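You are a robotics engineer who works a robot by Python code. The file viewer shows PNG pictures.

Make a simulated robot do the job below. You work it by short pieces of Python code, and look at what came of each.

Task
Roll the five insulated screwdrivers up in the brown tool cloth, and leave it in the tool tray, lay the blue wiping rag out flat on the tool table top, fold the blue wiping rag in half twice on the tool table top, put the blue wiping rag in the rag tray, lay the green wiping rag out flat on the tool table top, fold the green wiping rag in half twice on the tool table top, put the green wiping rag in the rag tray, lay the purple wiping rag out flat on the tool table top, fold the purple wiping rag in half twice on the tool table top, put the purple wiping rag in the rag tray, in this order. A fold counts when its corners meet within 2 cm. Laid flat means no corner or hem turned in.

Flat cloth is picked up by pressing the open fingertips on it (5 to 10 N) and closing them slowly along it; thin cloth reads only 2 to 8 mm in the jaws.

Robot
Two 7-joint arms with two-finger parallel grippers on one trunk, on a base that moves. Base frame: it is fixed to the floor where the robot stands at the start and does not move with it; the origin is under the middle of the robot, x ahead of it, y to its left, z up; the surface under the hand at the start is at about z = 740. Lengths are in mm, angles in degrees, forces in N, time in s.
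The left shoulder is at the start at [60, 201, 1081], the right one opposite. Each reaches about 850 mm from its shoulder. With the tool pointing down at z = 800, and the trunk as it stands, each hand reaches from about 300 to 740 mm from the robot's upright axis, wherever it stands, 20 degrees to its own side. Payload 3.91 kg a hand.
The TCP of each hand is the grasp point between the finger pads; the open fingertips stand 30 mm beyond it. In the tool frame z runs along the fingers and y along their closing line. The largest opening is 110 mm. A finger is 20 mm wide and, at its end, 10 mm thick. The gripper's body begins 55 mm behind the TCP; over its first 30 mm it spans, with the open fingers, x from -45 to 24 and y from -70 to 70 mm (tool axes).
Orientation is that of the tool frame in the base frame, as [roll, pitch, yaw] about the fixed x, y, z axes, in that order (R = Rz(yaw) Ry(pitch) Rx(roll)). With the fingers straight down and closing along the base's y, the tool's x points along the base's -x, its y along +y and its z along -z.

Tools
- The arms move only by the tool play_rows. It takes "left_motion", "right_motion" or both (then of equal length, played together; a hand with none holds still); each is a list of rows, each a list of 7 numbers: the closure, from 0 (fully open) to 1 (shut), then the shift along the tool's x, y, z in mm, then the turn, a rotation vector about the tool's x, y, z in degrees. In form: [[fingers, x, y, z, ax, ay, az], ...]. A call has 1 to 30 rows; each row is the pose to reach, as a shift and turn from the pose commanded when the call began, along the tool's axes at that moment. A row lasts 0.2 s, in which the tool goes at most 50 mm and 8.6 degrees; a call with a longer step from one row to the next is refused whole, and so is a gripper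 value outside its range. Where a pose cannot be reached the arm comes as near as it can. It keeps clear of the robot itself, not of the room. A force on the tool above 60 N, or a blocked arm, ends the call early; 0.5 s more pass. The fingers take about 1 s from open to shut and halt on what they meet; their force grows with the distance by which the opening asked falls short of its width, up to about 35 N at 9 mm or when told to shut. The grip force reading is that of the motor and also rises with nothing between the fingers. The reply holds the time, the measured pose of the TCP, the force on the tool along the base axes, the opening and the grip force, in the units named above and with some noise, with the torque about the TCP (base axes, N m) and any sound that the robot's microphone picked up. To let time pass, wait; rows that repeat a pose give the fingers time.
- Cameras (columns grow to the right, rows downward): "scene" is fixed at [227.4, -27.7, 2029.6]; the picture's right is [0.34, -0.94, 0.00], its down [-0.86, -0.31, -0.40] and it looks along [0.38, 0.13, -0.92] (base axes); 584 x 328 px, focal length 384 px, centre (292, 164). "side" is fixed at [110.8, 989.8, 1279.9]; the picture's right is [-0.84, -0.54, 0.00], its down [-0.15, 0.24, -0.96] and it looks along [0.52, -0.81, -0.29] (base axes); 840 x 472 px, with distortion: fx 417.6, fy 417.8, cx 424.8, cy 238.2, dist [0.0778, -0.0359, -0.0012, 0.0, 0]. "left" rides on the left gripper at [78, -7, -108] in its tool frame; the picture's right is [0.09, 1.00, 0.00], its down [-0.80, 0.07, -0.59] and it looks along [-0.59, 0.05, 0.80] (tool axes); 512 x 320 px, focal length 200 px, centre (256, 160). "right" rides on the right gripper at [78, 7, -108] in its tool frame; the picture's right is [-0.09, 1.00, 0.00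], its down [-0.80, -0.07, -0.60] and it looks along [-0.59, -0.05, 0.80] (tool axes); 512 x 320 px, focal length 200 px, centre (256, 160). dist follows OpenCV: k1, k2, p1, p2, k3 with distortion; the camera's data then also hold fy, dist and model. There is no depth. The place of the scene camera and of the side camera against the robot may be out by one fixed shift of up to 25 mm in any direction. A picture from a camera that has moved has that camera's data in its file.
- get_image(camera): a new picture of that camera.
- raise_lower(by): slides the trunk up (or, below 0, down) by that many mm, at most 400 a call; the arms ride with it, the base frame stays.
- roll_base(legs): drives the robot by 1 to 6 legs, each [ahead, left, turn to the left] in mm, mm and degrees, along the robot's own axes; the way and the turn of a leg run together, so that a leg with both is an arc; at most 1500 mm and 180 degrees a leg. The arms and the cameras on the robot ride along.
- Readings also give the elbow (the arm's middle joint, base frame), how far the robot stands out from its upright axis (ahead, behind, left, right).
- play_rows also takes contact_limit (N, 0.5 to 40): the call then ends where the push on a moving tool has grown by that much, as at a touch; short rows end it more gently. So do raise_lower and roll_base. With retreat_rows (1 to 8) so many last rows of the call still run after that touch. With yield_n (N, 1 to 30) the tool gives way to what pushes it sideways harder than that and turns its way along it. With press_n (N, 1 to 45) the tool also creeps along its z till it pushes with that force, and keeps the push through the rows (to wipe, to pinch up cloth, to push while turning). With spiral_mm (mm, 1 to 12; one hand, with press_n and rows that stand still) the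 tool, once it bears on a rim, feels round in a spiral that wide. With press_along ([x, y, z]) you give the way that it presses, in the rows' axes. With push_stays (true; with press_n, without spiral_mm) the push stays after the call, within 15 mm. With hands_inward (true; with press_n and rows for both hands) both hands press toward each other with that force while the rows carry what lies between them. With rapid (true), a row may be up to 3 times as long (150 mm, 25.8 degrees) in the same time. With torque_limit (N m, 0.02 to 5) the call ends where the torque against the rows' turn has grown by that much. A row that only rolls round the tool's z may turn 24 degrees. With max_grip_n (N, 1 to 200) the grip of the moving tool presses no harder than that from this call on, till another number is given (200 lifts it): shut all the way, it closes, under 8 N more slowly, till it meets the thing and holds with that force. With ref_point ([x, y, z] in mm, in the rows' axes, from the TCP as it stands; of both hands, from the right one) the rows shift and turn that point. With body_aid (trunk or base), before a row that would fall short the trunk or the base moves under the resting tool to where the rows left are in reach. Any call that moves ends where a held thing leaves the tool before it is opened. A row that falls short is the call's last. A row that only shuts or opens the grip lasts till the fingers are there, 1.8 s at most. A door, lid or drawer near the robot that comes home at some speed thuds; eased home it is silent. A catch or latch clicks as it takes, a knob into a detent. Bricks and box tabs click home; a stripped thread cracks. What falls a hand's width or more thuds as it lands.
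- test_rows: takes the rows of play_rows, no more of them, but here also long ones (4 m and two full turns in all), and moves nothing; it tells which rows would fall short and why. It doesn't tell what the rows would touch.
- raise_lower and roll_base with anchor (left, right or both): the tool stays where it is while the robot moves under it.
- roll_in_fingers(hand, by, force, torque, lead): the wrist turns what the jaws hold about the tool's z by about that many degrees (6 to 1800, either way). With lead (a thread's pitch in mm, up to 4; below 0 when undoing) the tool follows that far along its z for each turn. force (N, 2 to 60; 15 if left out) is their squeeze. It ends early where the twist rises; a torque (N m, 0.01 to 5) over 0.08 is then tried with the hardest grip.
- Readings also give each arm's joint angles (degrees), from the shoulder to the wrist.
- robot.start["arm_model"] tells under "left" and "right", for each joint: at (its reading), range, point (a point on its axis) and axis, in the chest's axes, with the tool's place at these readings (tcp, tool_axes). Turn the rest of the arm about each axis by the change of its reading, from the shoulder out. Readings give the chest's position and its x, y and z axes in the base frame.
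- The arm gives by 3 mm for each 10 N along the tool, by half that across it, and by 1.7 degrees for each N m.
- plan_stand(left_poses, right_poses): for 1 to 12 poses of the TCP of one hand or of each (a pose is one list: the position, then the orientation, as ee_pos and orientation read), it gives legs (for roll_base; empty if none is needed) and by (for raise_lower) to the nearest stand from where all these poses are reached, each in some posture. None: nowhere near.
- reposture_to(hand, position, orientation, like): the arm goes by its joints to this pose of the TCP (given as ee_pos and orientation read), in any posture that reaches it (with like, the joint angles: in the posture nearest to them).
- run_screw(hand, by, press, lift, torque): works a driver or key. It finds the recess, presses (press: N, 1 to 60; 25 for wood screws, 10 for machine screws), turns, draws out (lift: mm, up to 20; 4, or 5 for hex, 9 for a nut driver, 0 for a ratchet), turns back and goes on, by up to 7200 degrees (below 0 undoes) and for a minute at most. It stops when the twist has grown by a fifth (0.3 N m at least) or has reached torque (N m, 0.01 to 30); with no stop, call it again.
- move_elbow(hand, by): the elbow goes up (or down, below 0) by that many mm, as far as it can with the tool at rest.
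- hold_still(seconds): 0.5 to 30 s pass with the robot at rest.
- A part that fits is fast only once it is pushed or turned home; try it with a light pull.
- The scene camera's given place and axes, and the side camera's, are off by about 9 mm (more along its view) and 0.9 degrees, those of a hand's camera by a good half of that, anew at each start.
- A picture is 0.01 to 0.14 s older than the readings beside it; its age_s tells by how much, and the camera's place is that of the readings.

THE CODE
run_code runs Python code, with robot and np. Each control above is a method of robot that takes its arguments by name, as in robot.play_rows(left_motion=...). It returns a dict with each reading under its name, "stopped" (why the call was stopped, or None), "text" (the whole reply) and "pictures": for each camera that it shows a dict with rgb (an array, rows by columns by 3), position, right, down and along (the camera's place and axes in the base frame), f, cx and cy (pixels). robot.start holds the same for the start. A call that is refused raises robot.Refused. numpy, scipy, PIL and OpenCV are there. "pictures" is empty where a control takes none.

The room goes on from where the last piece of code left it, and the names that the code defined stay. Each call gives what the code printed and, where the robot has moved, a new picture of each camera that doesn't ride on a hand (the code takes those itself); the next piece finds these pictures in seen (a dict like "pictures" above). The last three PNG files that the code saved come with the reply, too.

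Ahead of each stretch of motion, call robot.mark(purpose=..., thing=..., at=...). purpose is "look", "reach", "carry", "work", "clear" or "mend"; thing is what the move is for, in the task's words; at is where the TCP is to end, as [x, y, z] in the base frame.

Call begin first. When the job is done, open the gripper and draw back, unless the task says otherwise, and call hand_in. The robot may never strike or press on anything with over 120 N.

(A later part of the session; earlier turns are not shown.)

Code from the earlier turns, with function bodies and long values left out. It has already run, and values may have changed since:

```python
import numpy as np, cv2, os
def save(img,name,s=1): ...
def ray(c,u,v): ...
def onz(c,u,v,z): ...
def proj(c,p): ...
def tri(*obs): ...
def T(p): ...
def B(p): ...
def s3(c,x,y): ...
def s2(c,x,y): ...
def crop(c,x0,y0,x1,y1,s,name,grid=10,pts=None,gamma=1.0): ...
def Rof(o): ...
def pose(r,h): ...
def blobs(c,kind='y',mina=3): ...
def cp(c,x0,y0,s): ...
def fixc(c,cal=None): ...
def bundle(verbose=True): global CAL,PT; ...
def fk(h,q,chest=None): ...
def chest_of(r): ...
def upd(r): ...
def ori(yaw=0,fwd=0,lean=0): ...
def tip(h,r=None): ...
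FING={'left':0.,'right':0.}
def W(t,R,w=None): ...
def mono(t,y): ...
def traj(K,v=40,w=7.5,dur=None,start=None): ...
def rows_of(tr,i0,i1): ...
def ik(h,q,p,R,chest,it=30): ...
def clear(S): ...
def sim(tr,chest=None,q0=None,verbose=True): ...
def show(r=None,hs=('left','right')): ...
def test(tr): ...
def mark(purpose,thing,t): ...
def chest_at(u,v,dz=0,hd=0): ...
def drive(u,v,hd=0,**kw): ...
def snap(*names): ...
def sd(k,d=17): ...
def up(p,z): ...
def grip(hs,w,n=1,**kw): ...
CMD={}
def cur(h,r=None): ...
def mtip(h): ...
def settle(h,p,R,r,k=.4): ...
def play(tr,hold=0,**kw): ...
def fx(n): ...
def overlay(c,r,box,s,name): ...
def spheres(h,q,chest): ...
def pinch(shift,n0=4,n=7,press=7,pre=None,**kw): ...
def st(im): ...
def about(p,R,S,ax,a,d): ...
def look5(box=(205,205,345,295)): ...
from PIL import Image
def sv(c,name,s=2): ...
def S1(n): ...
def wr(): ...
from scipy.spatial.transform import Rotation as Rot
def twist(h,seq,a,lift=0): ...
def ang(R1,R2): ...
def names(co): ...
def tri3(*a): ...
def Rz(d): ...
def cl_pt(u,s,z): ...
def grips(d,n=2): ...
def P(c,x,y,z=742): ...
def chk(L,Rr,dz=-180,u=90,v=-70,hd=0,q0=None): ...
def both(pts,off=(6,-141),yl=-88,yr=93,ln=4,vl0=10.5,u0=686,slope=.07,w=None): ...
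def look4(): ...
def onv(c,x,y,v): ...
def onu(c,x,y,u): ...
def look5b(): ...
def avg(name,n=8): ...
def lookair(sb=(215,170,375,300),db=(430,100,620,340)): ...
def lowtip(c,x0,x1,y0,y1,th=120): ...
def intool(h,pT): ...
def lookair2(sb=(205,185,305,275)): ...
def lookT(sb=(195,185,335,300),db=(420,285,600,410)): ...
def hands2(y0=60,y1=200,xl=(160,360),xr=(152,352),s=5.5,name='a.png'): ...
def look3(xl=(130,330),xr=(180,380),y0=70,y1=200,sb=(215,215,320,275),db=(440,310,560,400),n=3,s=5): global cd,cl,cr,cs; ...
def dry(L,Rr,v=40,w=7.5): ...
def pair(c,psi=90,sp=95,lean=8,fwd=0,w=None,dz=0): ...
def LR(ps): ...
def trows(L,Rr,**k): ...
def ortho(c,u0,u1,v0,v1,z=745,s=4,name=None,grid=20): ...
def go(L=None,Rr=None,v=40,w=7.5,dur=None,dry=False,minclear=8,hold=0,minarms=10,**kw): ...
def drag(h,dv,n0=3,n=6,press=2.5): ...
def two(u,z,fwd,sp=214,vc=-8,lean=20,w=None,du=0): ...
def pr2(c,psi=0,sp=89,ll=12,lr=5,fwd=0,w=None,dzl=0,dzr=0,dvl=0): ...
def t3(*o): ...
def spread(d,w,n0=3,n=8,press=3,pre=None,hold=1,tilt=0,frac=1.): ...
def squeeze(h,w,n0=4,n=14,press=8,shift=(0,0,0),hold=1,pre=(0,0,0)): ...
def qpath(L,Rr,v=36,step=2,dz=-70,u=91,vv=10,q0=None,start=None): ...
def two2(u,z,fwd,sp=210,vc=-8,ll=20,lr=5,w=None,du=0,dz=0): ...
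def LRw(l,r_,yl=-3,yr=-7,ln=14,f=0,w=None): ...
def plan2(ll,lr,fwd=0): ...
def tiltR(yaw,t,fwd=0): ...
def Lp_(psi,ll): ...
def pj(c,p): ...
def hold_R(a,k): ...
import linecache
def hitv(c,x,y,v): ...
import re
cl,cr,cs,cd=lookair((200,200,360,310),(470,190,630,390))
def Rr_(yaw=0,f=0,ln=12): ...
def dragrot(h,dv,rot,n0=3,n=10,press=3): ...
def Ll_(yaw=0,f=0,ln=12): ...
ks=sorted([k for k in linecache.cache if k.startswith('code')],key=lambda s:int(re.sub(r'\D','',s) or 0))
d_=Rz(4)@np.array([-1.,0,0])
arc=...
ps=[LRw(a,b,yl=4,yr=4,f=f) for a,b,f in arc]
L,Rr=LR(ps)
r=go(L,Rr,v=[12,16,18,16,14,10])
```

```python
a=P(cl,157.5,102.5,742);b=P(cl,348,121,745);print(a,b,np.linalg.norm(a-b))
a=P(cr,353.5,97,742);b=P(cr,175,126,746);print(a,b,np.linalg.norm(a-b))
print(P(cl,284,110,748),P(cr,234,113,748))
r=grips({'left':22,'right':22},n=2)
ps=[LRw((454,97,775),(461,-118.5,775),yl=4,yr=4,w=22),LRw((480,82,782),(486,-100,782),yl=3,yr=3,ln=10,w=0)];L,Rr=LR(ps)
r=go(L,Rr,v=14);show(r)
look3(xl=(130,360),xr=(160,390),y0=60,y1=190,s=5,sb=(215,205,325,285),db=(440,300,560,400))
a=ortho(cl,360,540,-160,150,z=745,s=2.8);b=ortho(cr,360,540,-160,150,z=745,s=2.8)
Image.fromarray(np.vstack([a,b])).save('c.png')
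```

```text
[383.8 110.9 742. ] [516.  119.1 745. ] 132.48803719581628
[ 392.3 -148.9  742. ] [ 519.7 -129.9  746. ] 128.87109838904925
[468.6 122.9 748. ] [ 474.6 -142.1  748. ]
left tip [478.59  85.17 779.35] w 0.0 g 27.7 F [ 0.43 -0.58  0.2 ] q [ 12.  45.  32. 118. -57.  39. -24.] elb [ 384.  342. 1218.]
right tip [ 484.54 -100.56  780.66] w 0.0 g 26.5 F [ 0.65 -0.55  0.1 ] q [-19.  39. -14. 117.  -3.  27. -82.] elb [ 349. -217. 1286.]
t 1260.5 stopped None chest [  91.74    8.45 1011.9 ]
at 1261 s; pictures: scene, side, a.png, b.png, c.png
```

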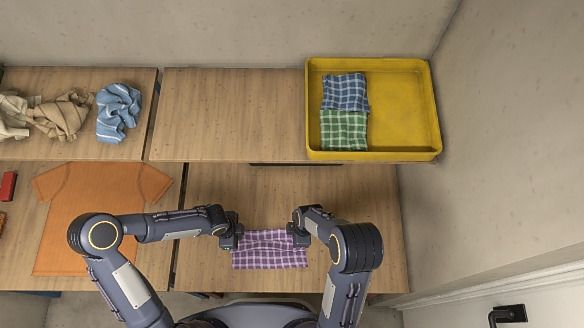

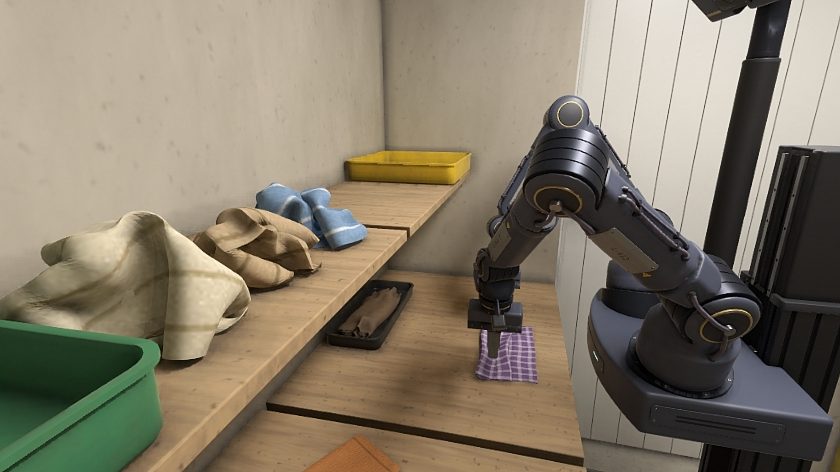

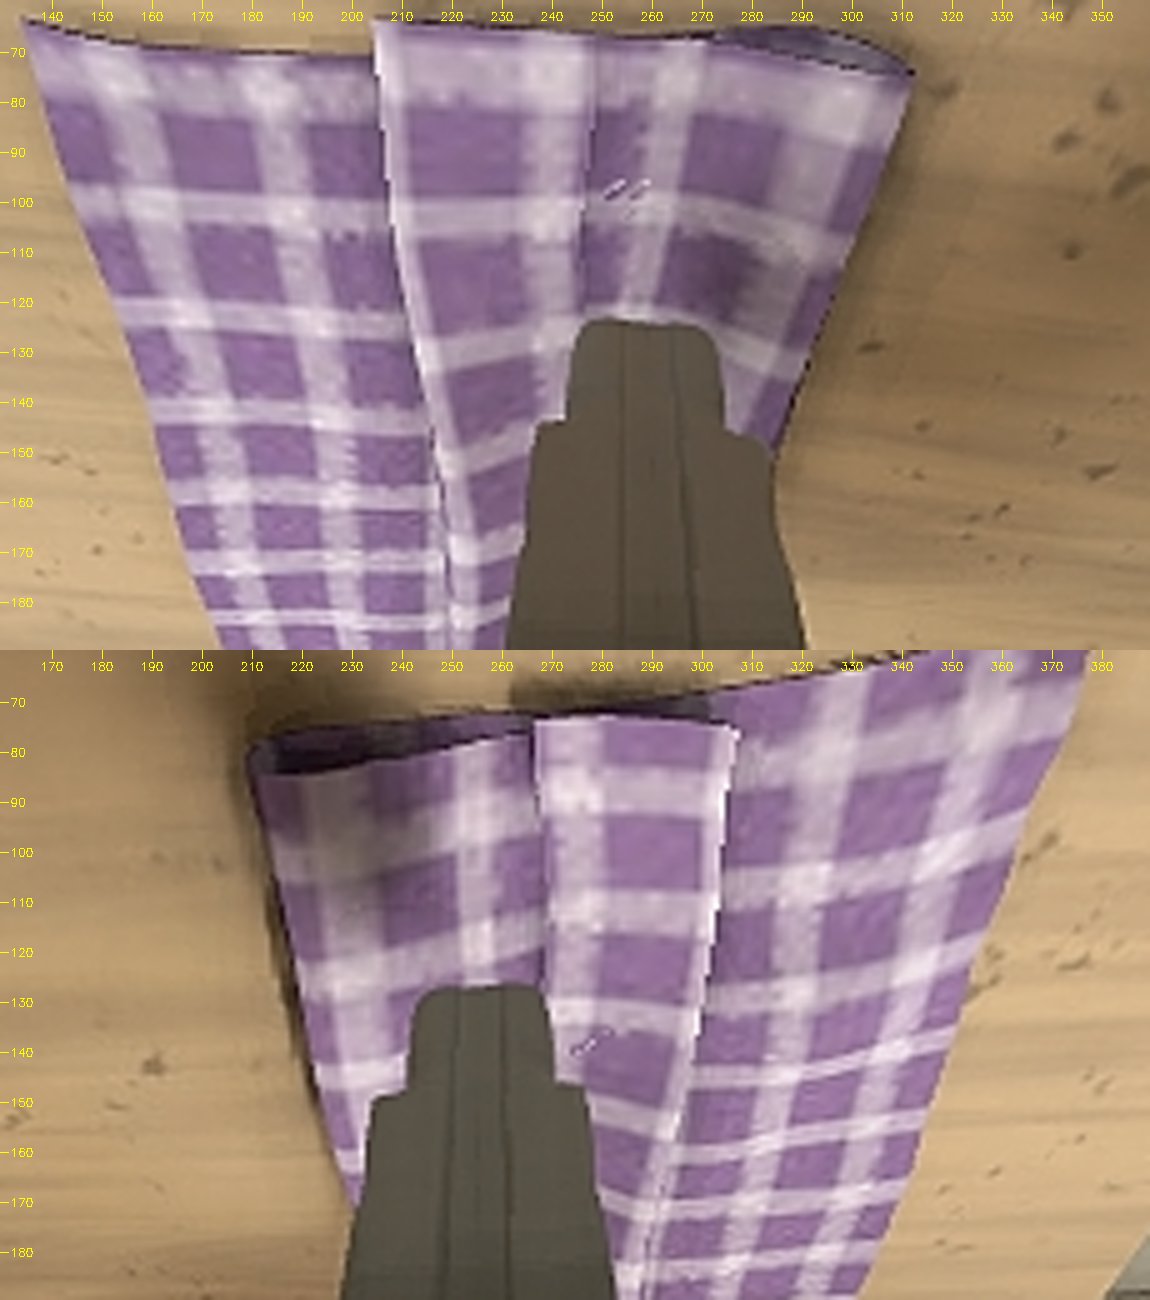

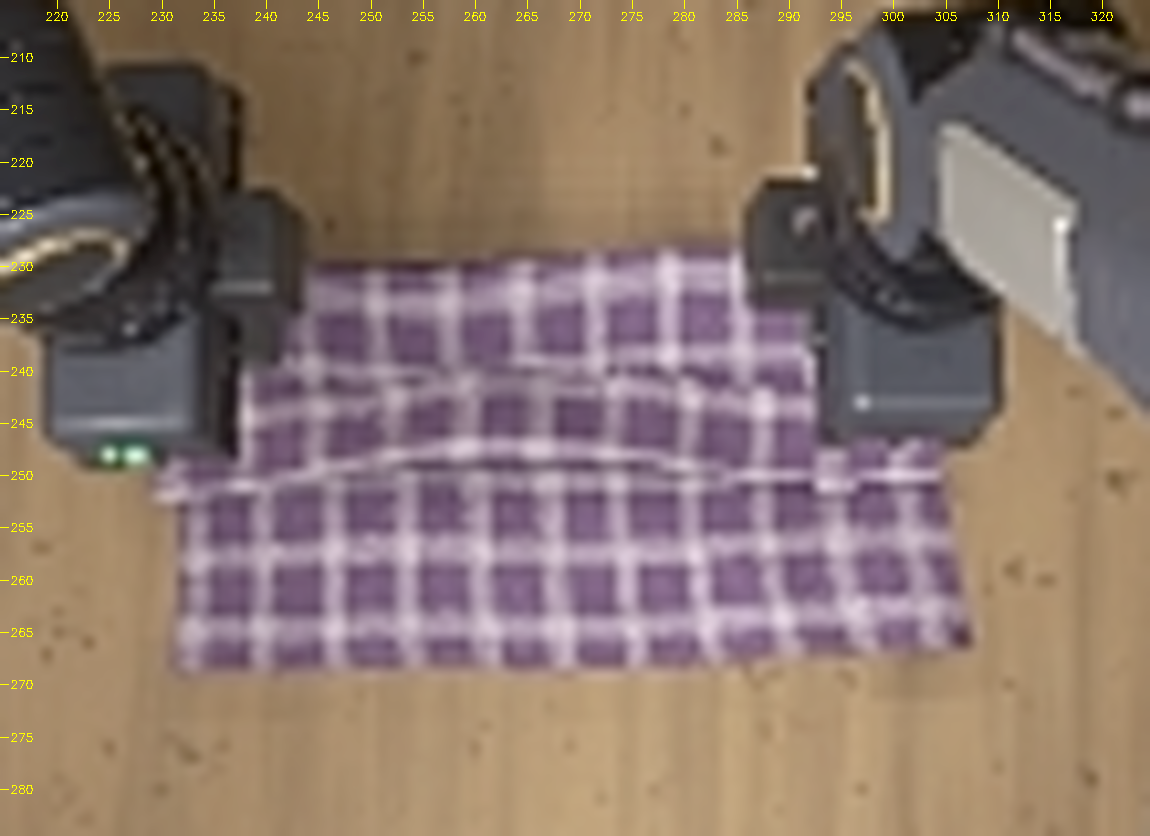

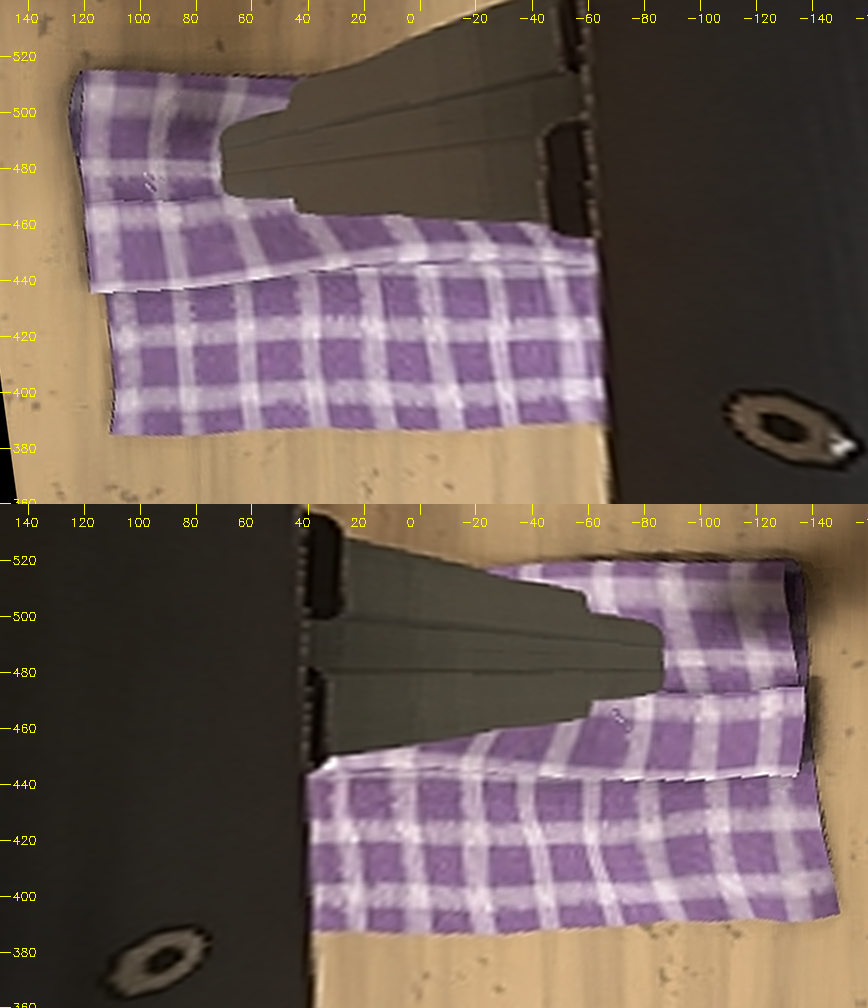

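```python
ps=[LRw((459,96,768),(465,-115,768),yl=3,yr=3,ln=9,f=3,w=50),LRw((456,97,752),(462,-116,752),yl=3,yr=3,ln=8,f=3.5,w=50)];L,Rr=LR(ps)
mark('mend','purple wiping rag',(435,-10,776))
r=go(L,Rr,v=[7,8],hold=1);show(r)
look3(xl=(150,370),xr=(150,370),y0=80,y1=190,s=5.2,sb=(215,205,325,285),db=(460,330,550,400))
```

```text
left tip [456.79  97.26 750.42] w 50.4 g 0.2 F [ 0.22 -1.46  0.1 ] q [  6.  45.  23. 125. -72.  31. -10.] elb [ 390.  315. 1227.]
right tip [ 461.41 -115.68  751.92] w 50.2 g 0.1 F [-0.29 -0.22  0.  ] q [-20.  41. -17. 125.  -6.  14. -80.] elb [ 360. -205. 1278.]
t 1263.1 stopped None chest [  91.74    8.45 1011.9 ]
at 1263 s; pictures: scene, side, a.png, b.png, c.png
```

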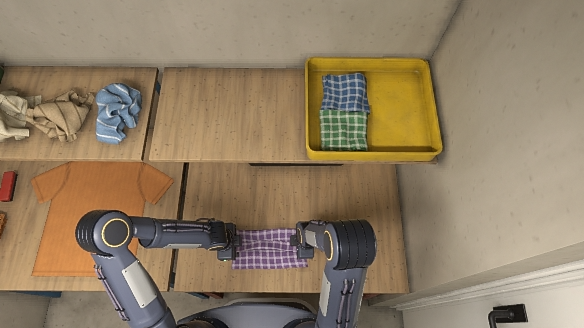

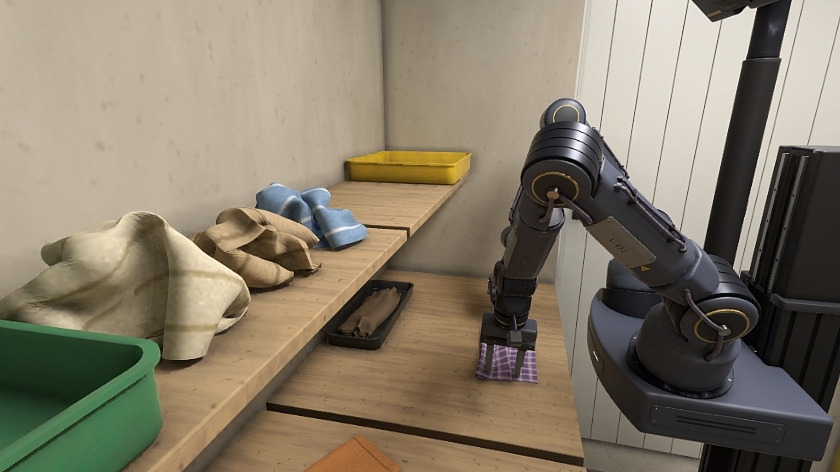

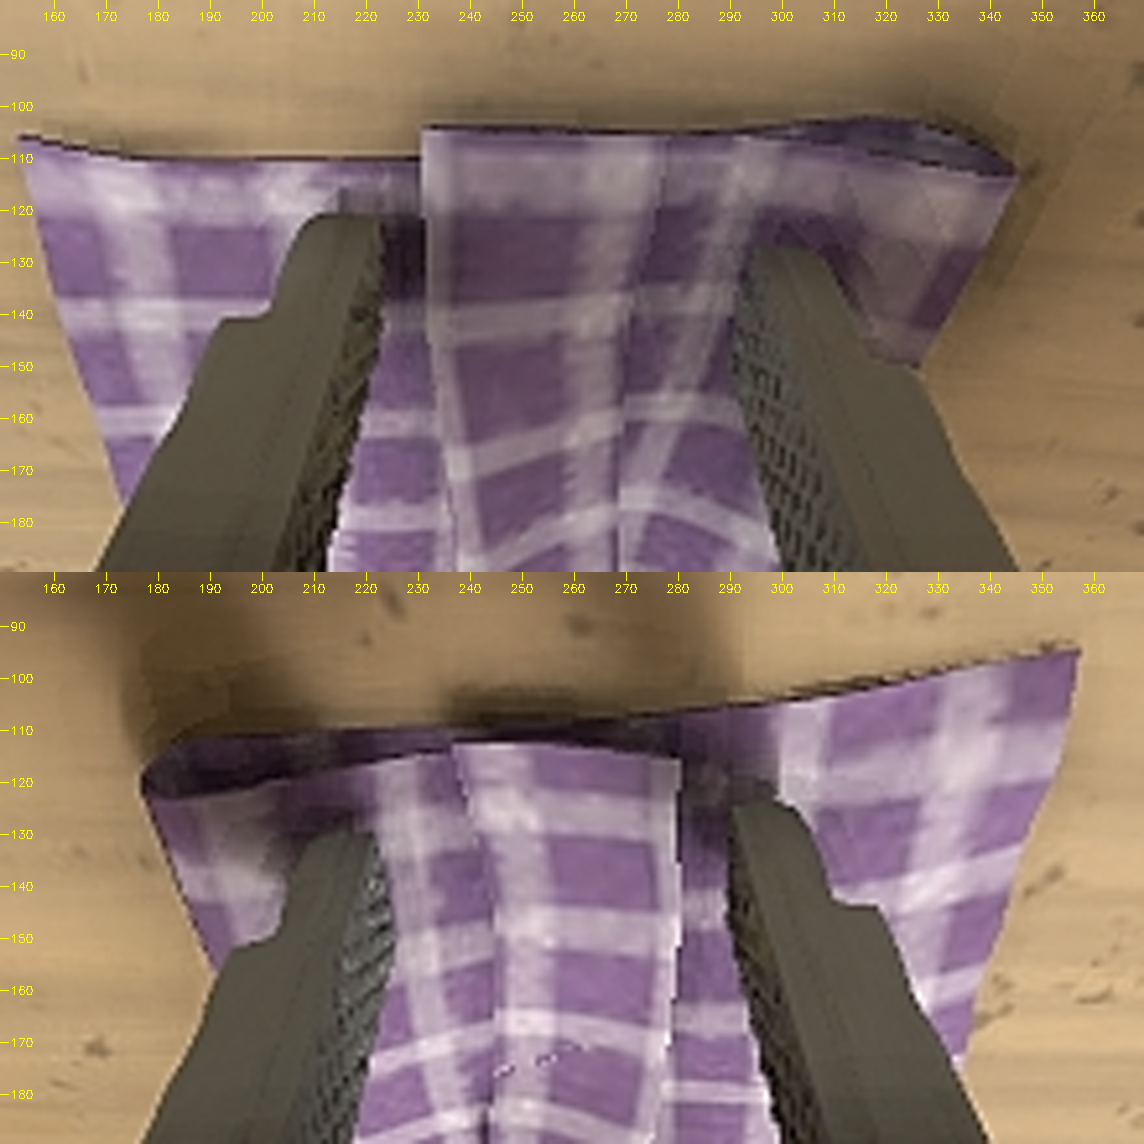

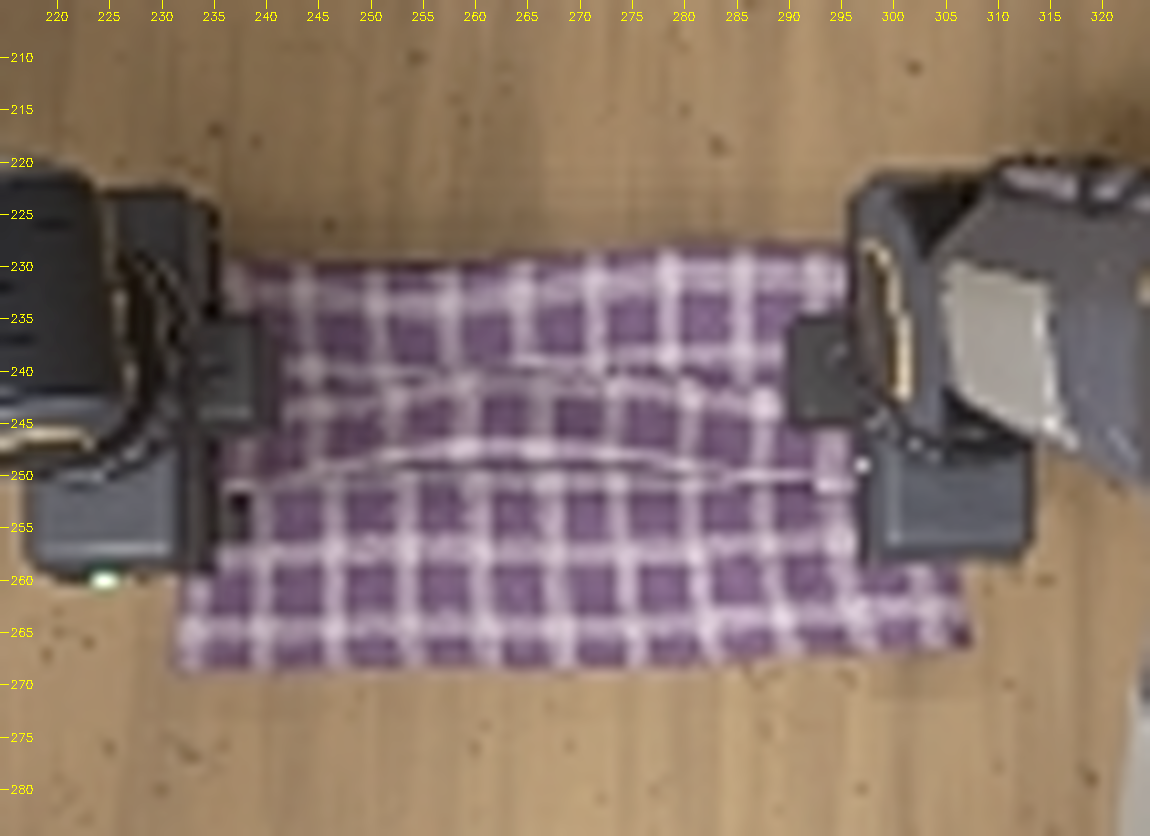

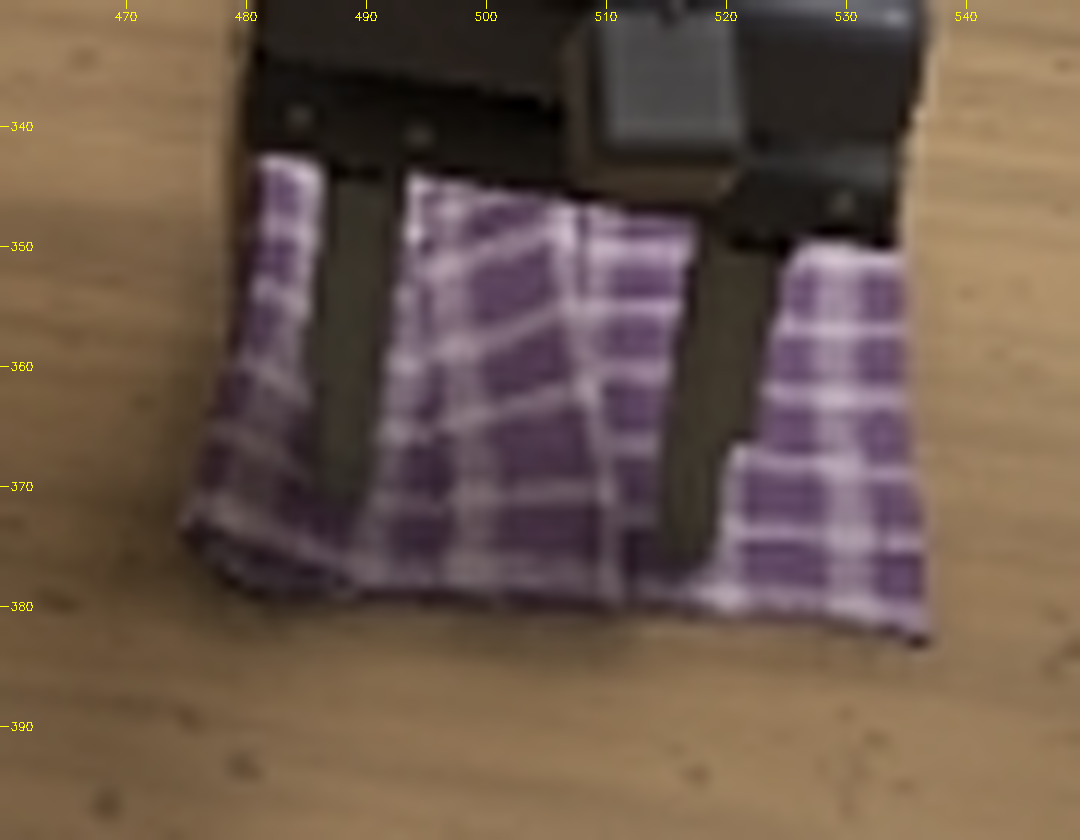

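```python
def scoop(hs,e,sched,n0=4,press=2.5,hold=2):
    """near finger (on side e of the centre) stays; sched: list of (opening, extra tilt) ; lifts the moving finger"""
    a={};e=np.array(e,float)
    for h in hs:
        p,R=cur(h);t=p+30*R[:,2];w0=110*(1-FING[h]);y=R[:,1]*np.sign(R[:,1]@e);piv=t+y*(w0/2+3)
        rows=[[FING[h],0,0,0,0,0,0]]*n0
        for w,ti in sched:
            Q=Rot.from_rotvec(np.cross(-e,[0,0,1.])*np.radians(ti)).as_matrix();R2=Q@R
            t2=piv-(Q@y)*(max(w,2.5)/2+3);p2=t2-30*R2[:,2]
            rows.append([float(1-w/110),*[float(x) for x in R.T@(p2-p)],*[float(x) for x in np.degrees(Rot.from_matrix(R.T@R2).as_rotvec())]])
        rows+=[rows[-1]]*hold;a[h+'_motion']=rows
    return a
e_=Rz(3)@np.array([-1.,0,0])
sched=[(46,0.1),(42,.3),(38,.5),(34,.8),(30,1.1),(26,1.5),(22,2),(18,2.6),(14,3.3),(10,4),(6,4.8),(2,5.3),(0,5.5)]
a=scoop(['left','right'],e_,sched)
p,R=cur('left');rw=a['left_motion'][-1];R2=R@Rot.from_rotvec(np.radians(rw[4:])).as_matrix();print(p+R@rw[1:4]+30*R2[:,2],R2[:,2])
r=upd(robot.play_rows(press_n=2.5,**a))
for h in('left','right'): FING[h]=1.;CMD[h]=cur(h,r)
show(r)
look3(xl=(150,370),xr=(150,370),y0=80,y1=190,s=5.2,sb=(215,205,325,285),db=(460,330,550,400))
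```

```text
[432.6   95.88 750.33] [ 0.16 -0.13 -0.98]
left tip [431.59  96.26 744.97] w 7.9 g 8.3 F [ 1.77 -0.1   4.9 ] q [ -1.  44.  16. 133. -96.  26.  19.] elb [ 386.  294. 1238.]
right tip [ 438.88 -116.51  744.94] w 6.6 g 3.5 F [ 0.34 -0.23  0.8 ] q [-23.  41. -20. 133.  -7.   0. -79.] elb [ 357. -195. 1280.]
t 1267.2 stopped None chest [  91.61    8.39 1011.8 ]
at 1267 s; pictures: scene, side, a.png, b.png, c.png
```

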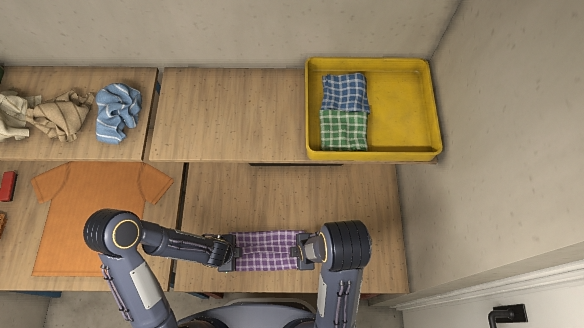

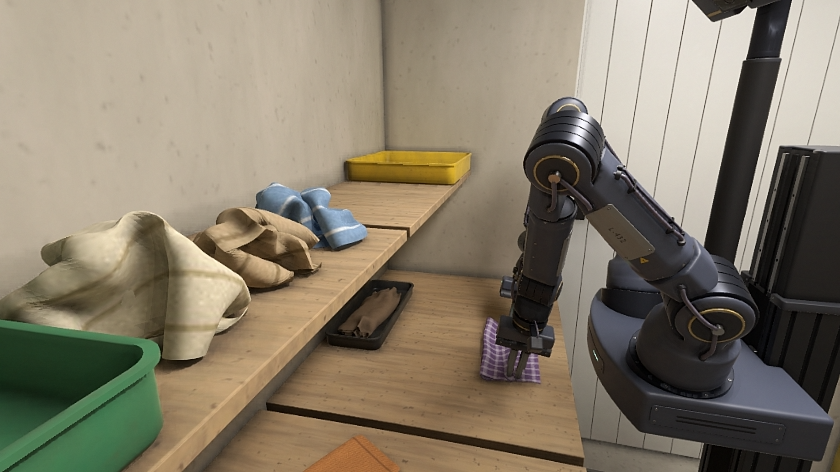

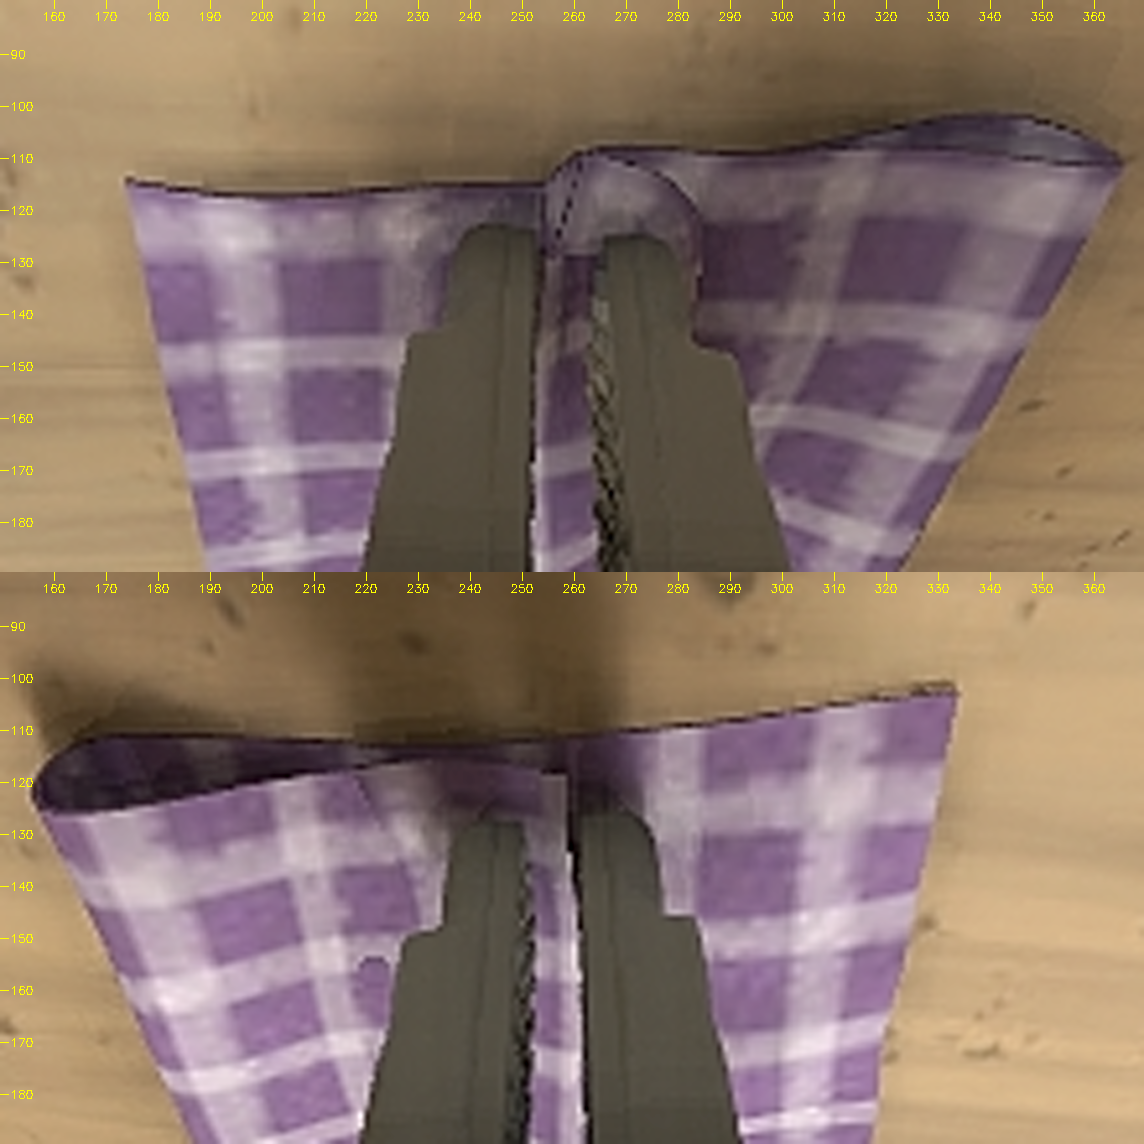

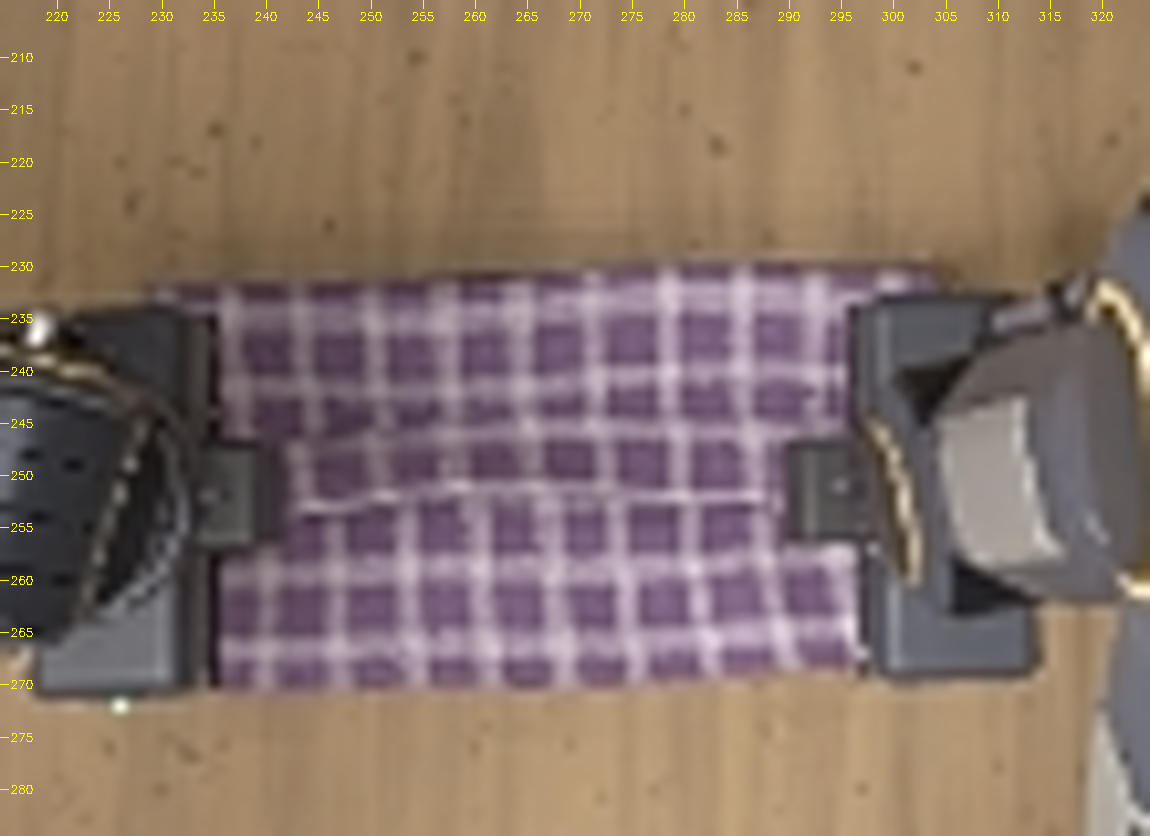

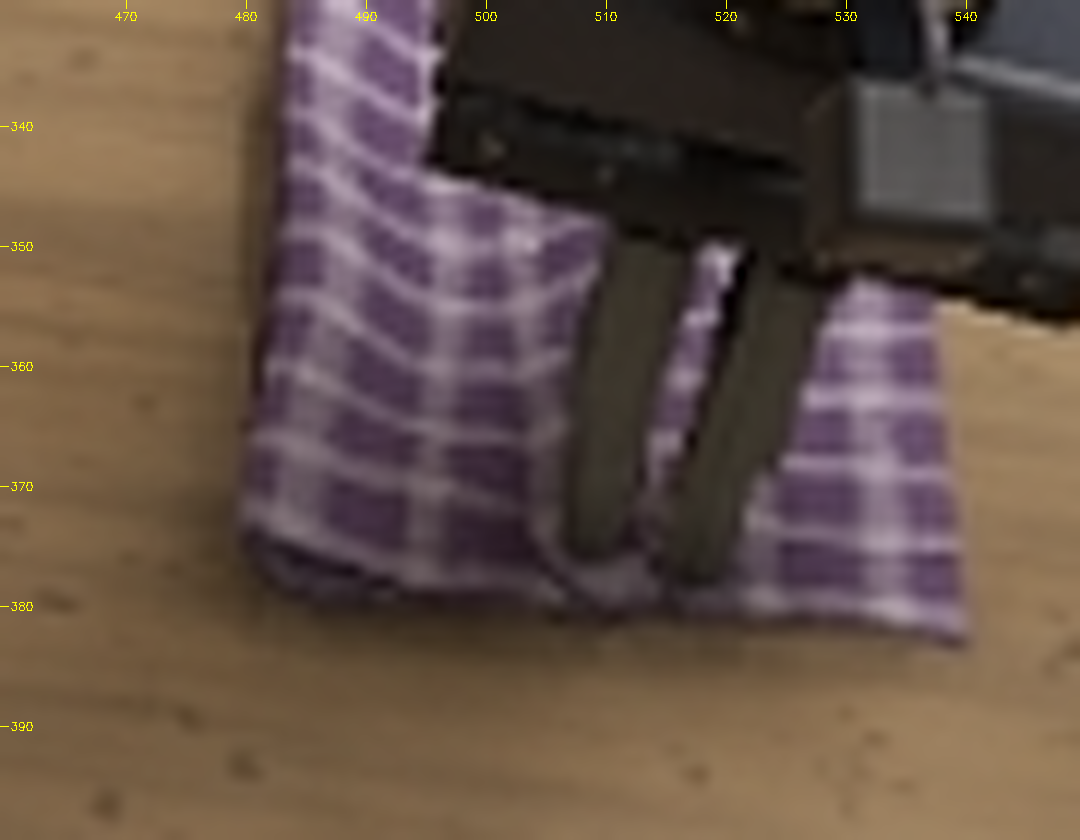

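```python
cl=avg('left',8);cr=avg('right',8)
crop(cl,225,95,315,185,12,'a.png',grid=5,gamma=.7);crop(cr,205,100,295,190,12,'b.png',grid=5,gamma=.7)
a=P(cl,174,114,742);b=P(cl,365,110,746);print(a,b,np.linalg.norm(a-b))
a=P(cr,333.5,102,742);b=P(cr,156,122,746);print(a,b,np.linalg.norm(a-b))
print(r['text'])
```

```text
[378.2 108.9 742. ] [509.1 121.4 746. ] 131.55629973513246
[ 387.8 -149.3  742. ] [ 516.9 -127.9  746. ] 130.92276349054043
time: 1267.2
left_ee_pos: [368.4, 237.4, 774.3]
left_orientation: [170.8, 8.0, 111.6]
left_wrist_force: [1.7, 0.5, 4.9]
left_mean force: [1.38, 0.19, 4.13]
left_moment: [0.0, -0.11, 0.04]
left_width: 7.9
left_grasp_force: 8.3
left_joint angles: [-1.0, 44.4, 16.5, 132.8, -96.4, 25.5, 18.6]
left_elbow: [265.7, 406.1, 1238.4]
right_ee_pos: [449.8, 31.8, 774.3]
right_orientation: [-170.9, 7.6, -66.1]
right_wrist_force: [0.4, -0.1, 0.8]
right_mean force: [0.76, 1.04, 3.76]
right_moment: [0.03, -0.02, 0.02]
right_width: 6.6
right_grasp_force: 3.5
right_joint angles: [-23.2, 41.2, -19.7, 133.4, -6.7, 0.3, -79.3]
right_elbow: [402.2, -64.2, 1280.0]
left joints allow a turn about the tool's z of: [260.0, -160.0]
right joints allow a turn about the tool's z of: [360.0, -250.0]
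trunk travel left (down, up): [-455.0, 135.0]
robot x, y, heading: [84.8, 36.2, 19.9]
stands out: [392.0, 287.0, 352.0, 293.0]
chest position: [83.5, 38.6, 1011.8]
chest axes: [[0.9404, 0.34, -0.0008], [-0.34, 0.9404, 0.0], [0.0007, 0.0003, 1.0]]
at 1267 s; pictures: a.png, b.png
```

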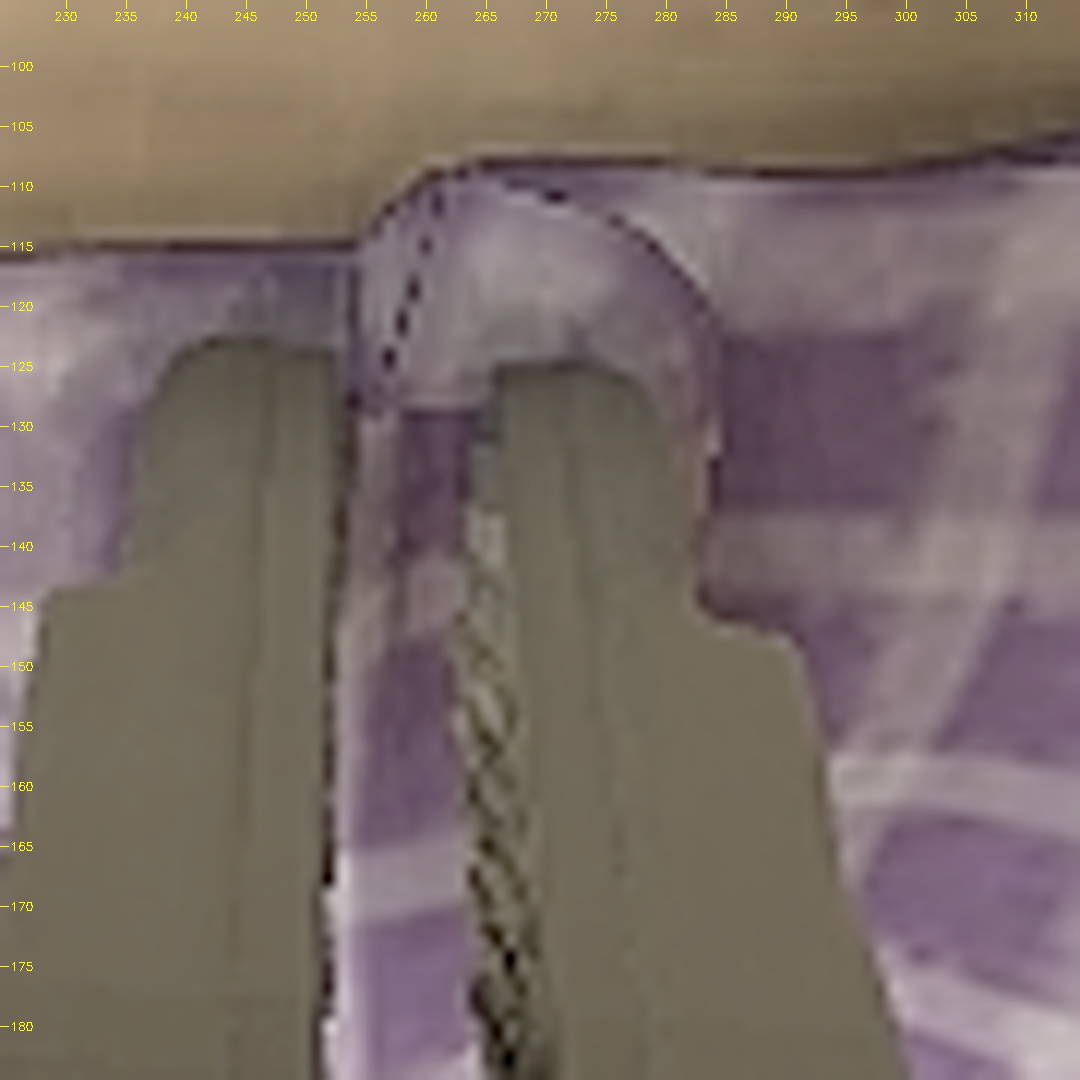

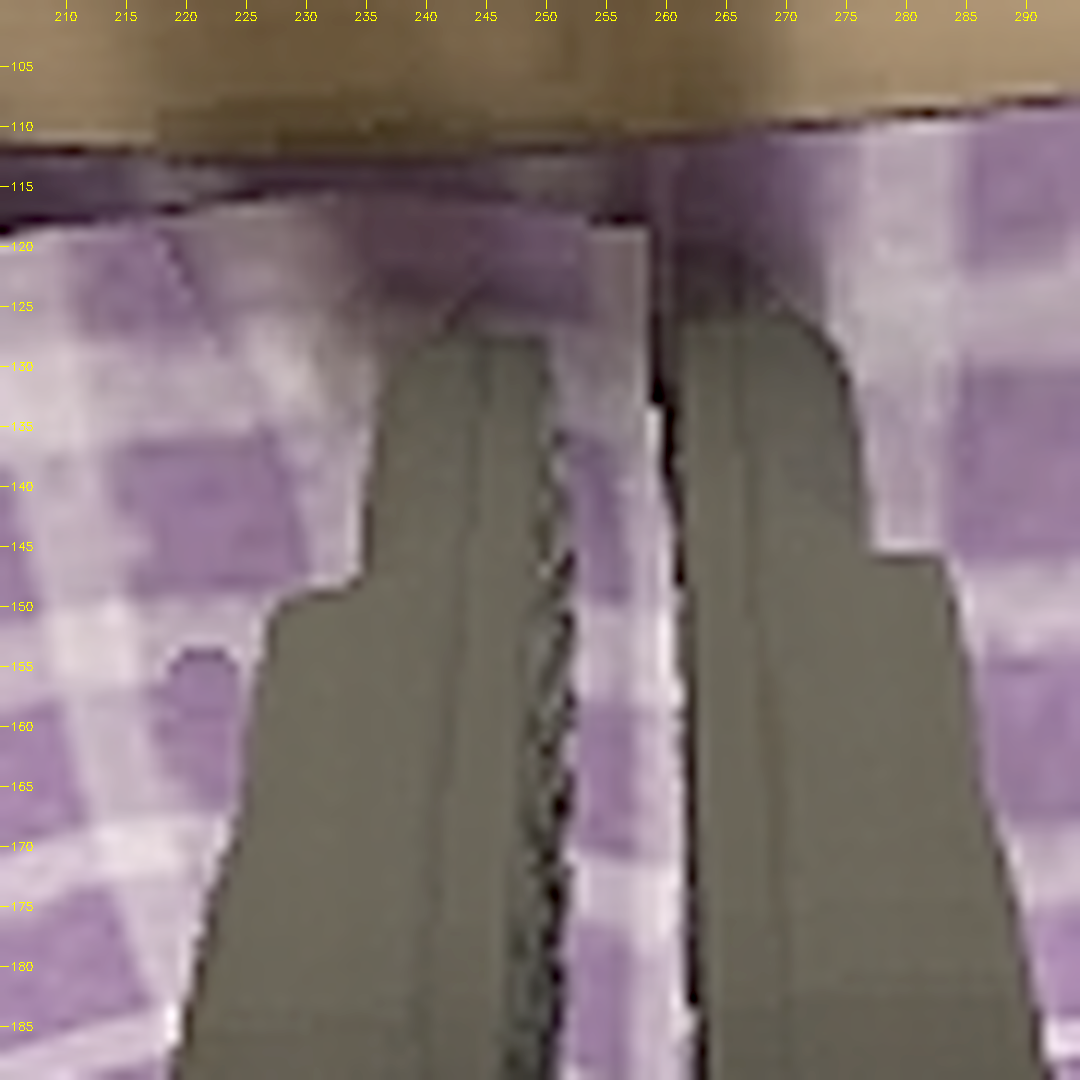

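```python
FING['right']=1-6.6/110
sched=[(14,0.5),(22,0.5),(26,0),(26,-2),(26,-3.7),(26,-3.7),(26,-3.7),(22,-3.4),(18,-3),(14,-2.4),(10,-1.6),(6,-.8),(2,0),(0,0)]
a=scoop(['right'],e_,sched,n0=1,hold=4)
a['left_motion']=[[1.,0,0,0,0,0,0]]*len(a['right_motion'])
r=upd(robot.play_rows(press_n=6,**a))
for h in('left','right'): FING[h]=1.;CMD[h]=cur(h,r)
show(r)
look3(xl=(150,370),xr=(150,370),y0=80,y1=190,s=5.2,sb=(215,205,325,285),db=(460,330,550,400))
```

```text
left tip [431.47  96.2  744.57] w 7.9 g 7.7 F [0.4  0.81 5.9 ] q [ -1.  44.  16. 133. -97.  26.  19.] elb [ 385.  290. 1239.]
right tip [ 436.49 -116.62  744.78] w 6.7 g 10.8 F [ 1.54 -0.44  7.  ] q [-23.  41. -20. 134.  -7.  -1. -79.] elb [ 356. -197. 1281.]
t 1275.9 stopped None chest [  91.51    8.42 1011.9 ]
at 1276 s; pictures: scene, side, a.png, b.png, c.png
```

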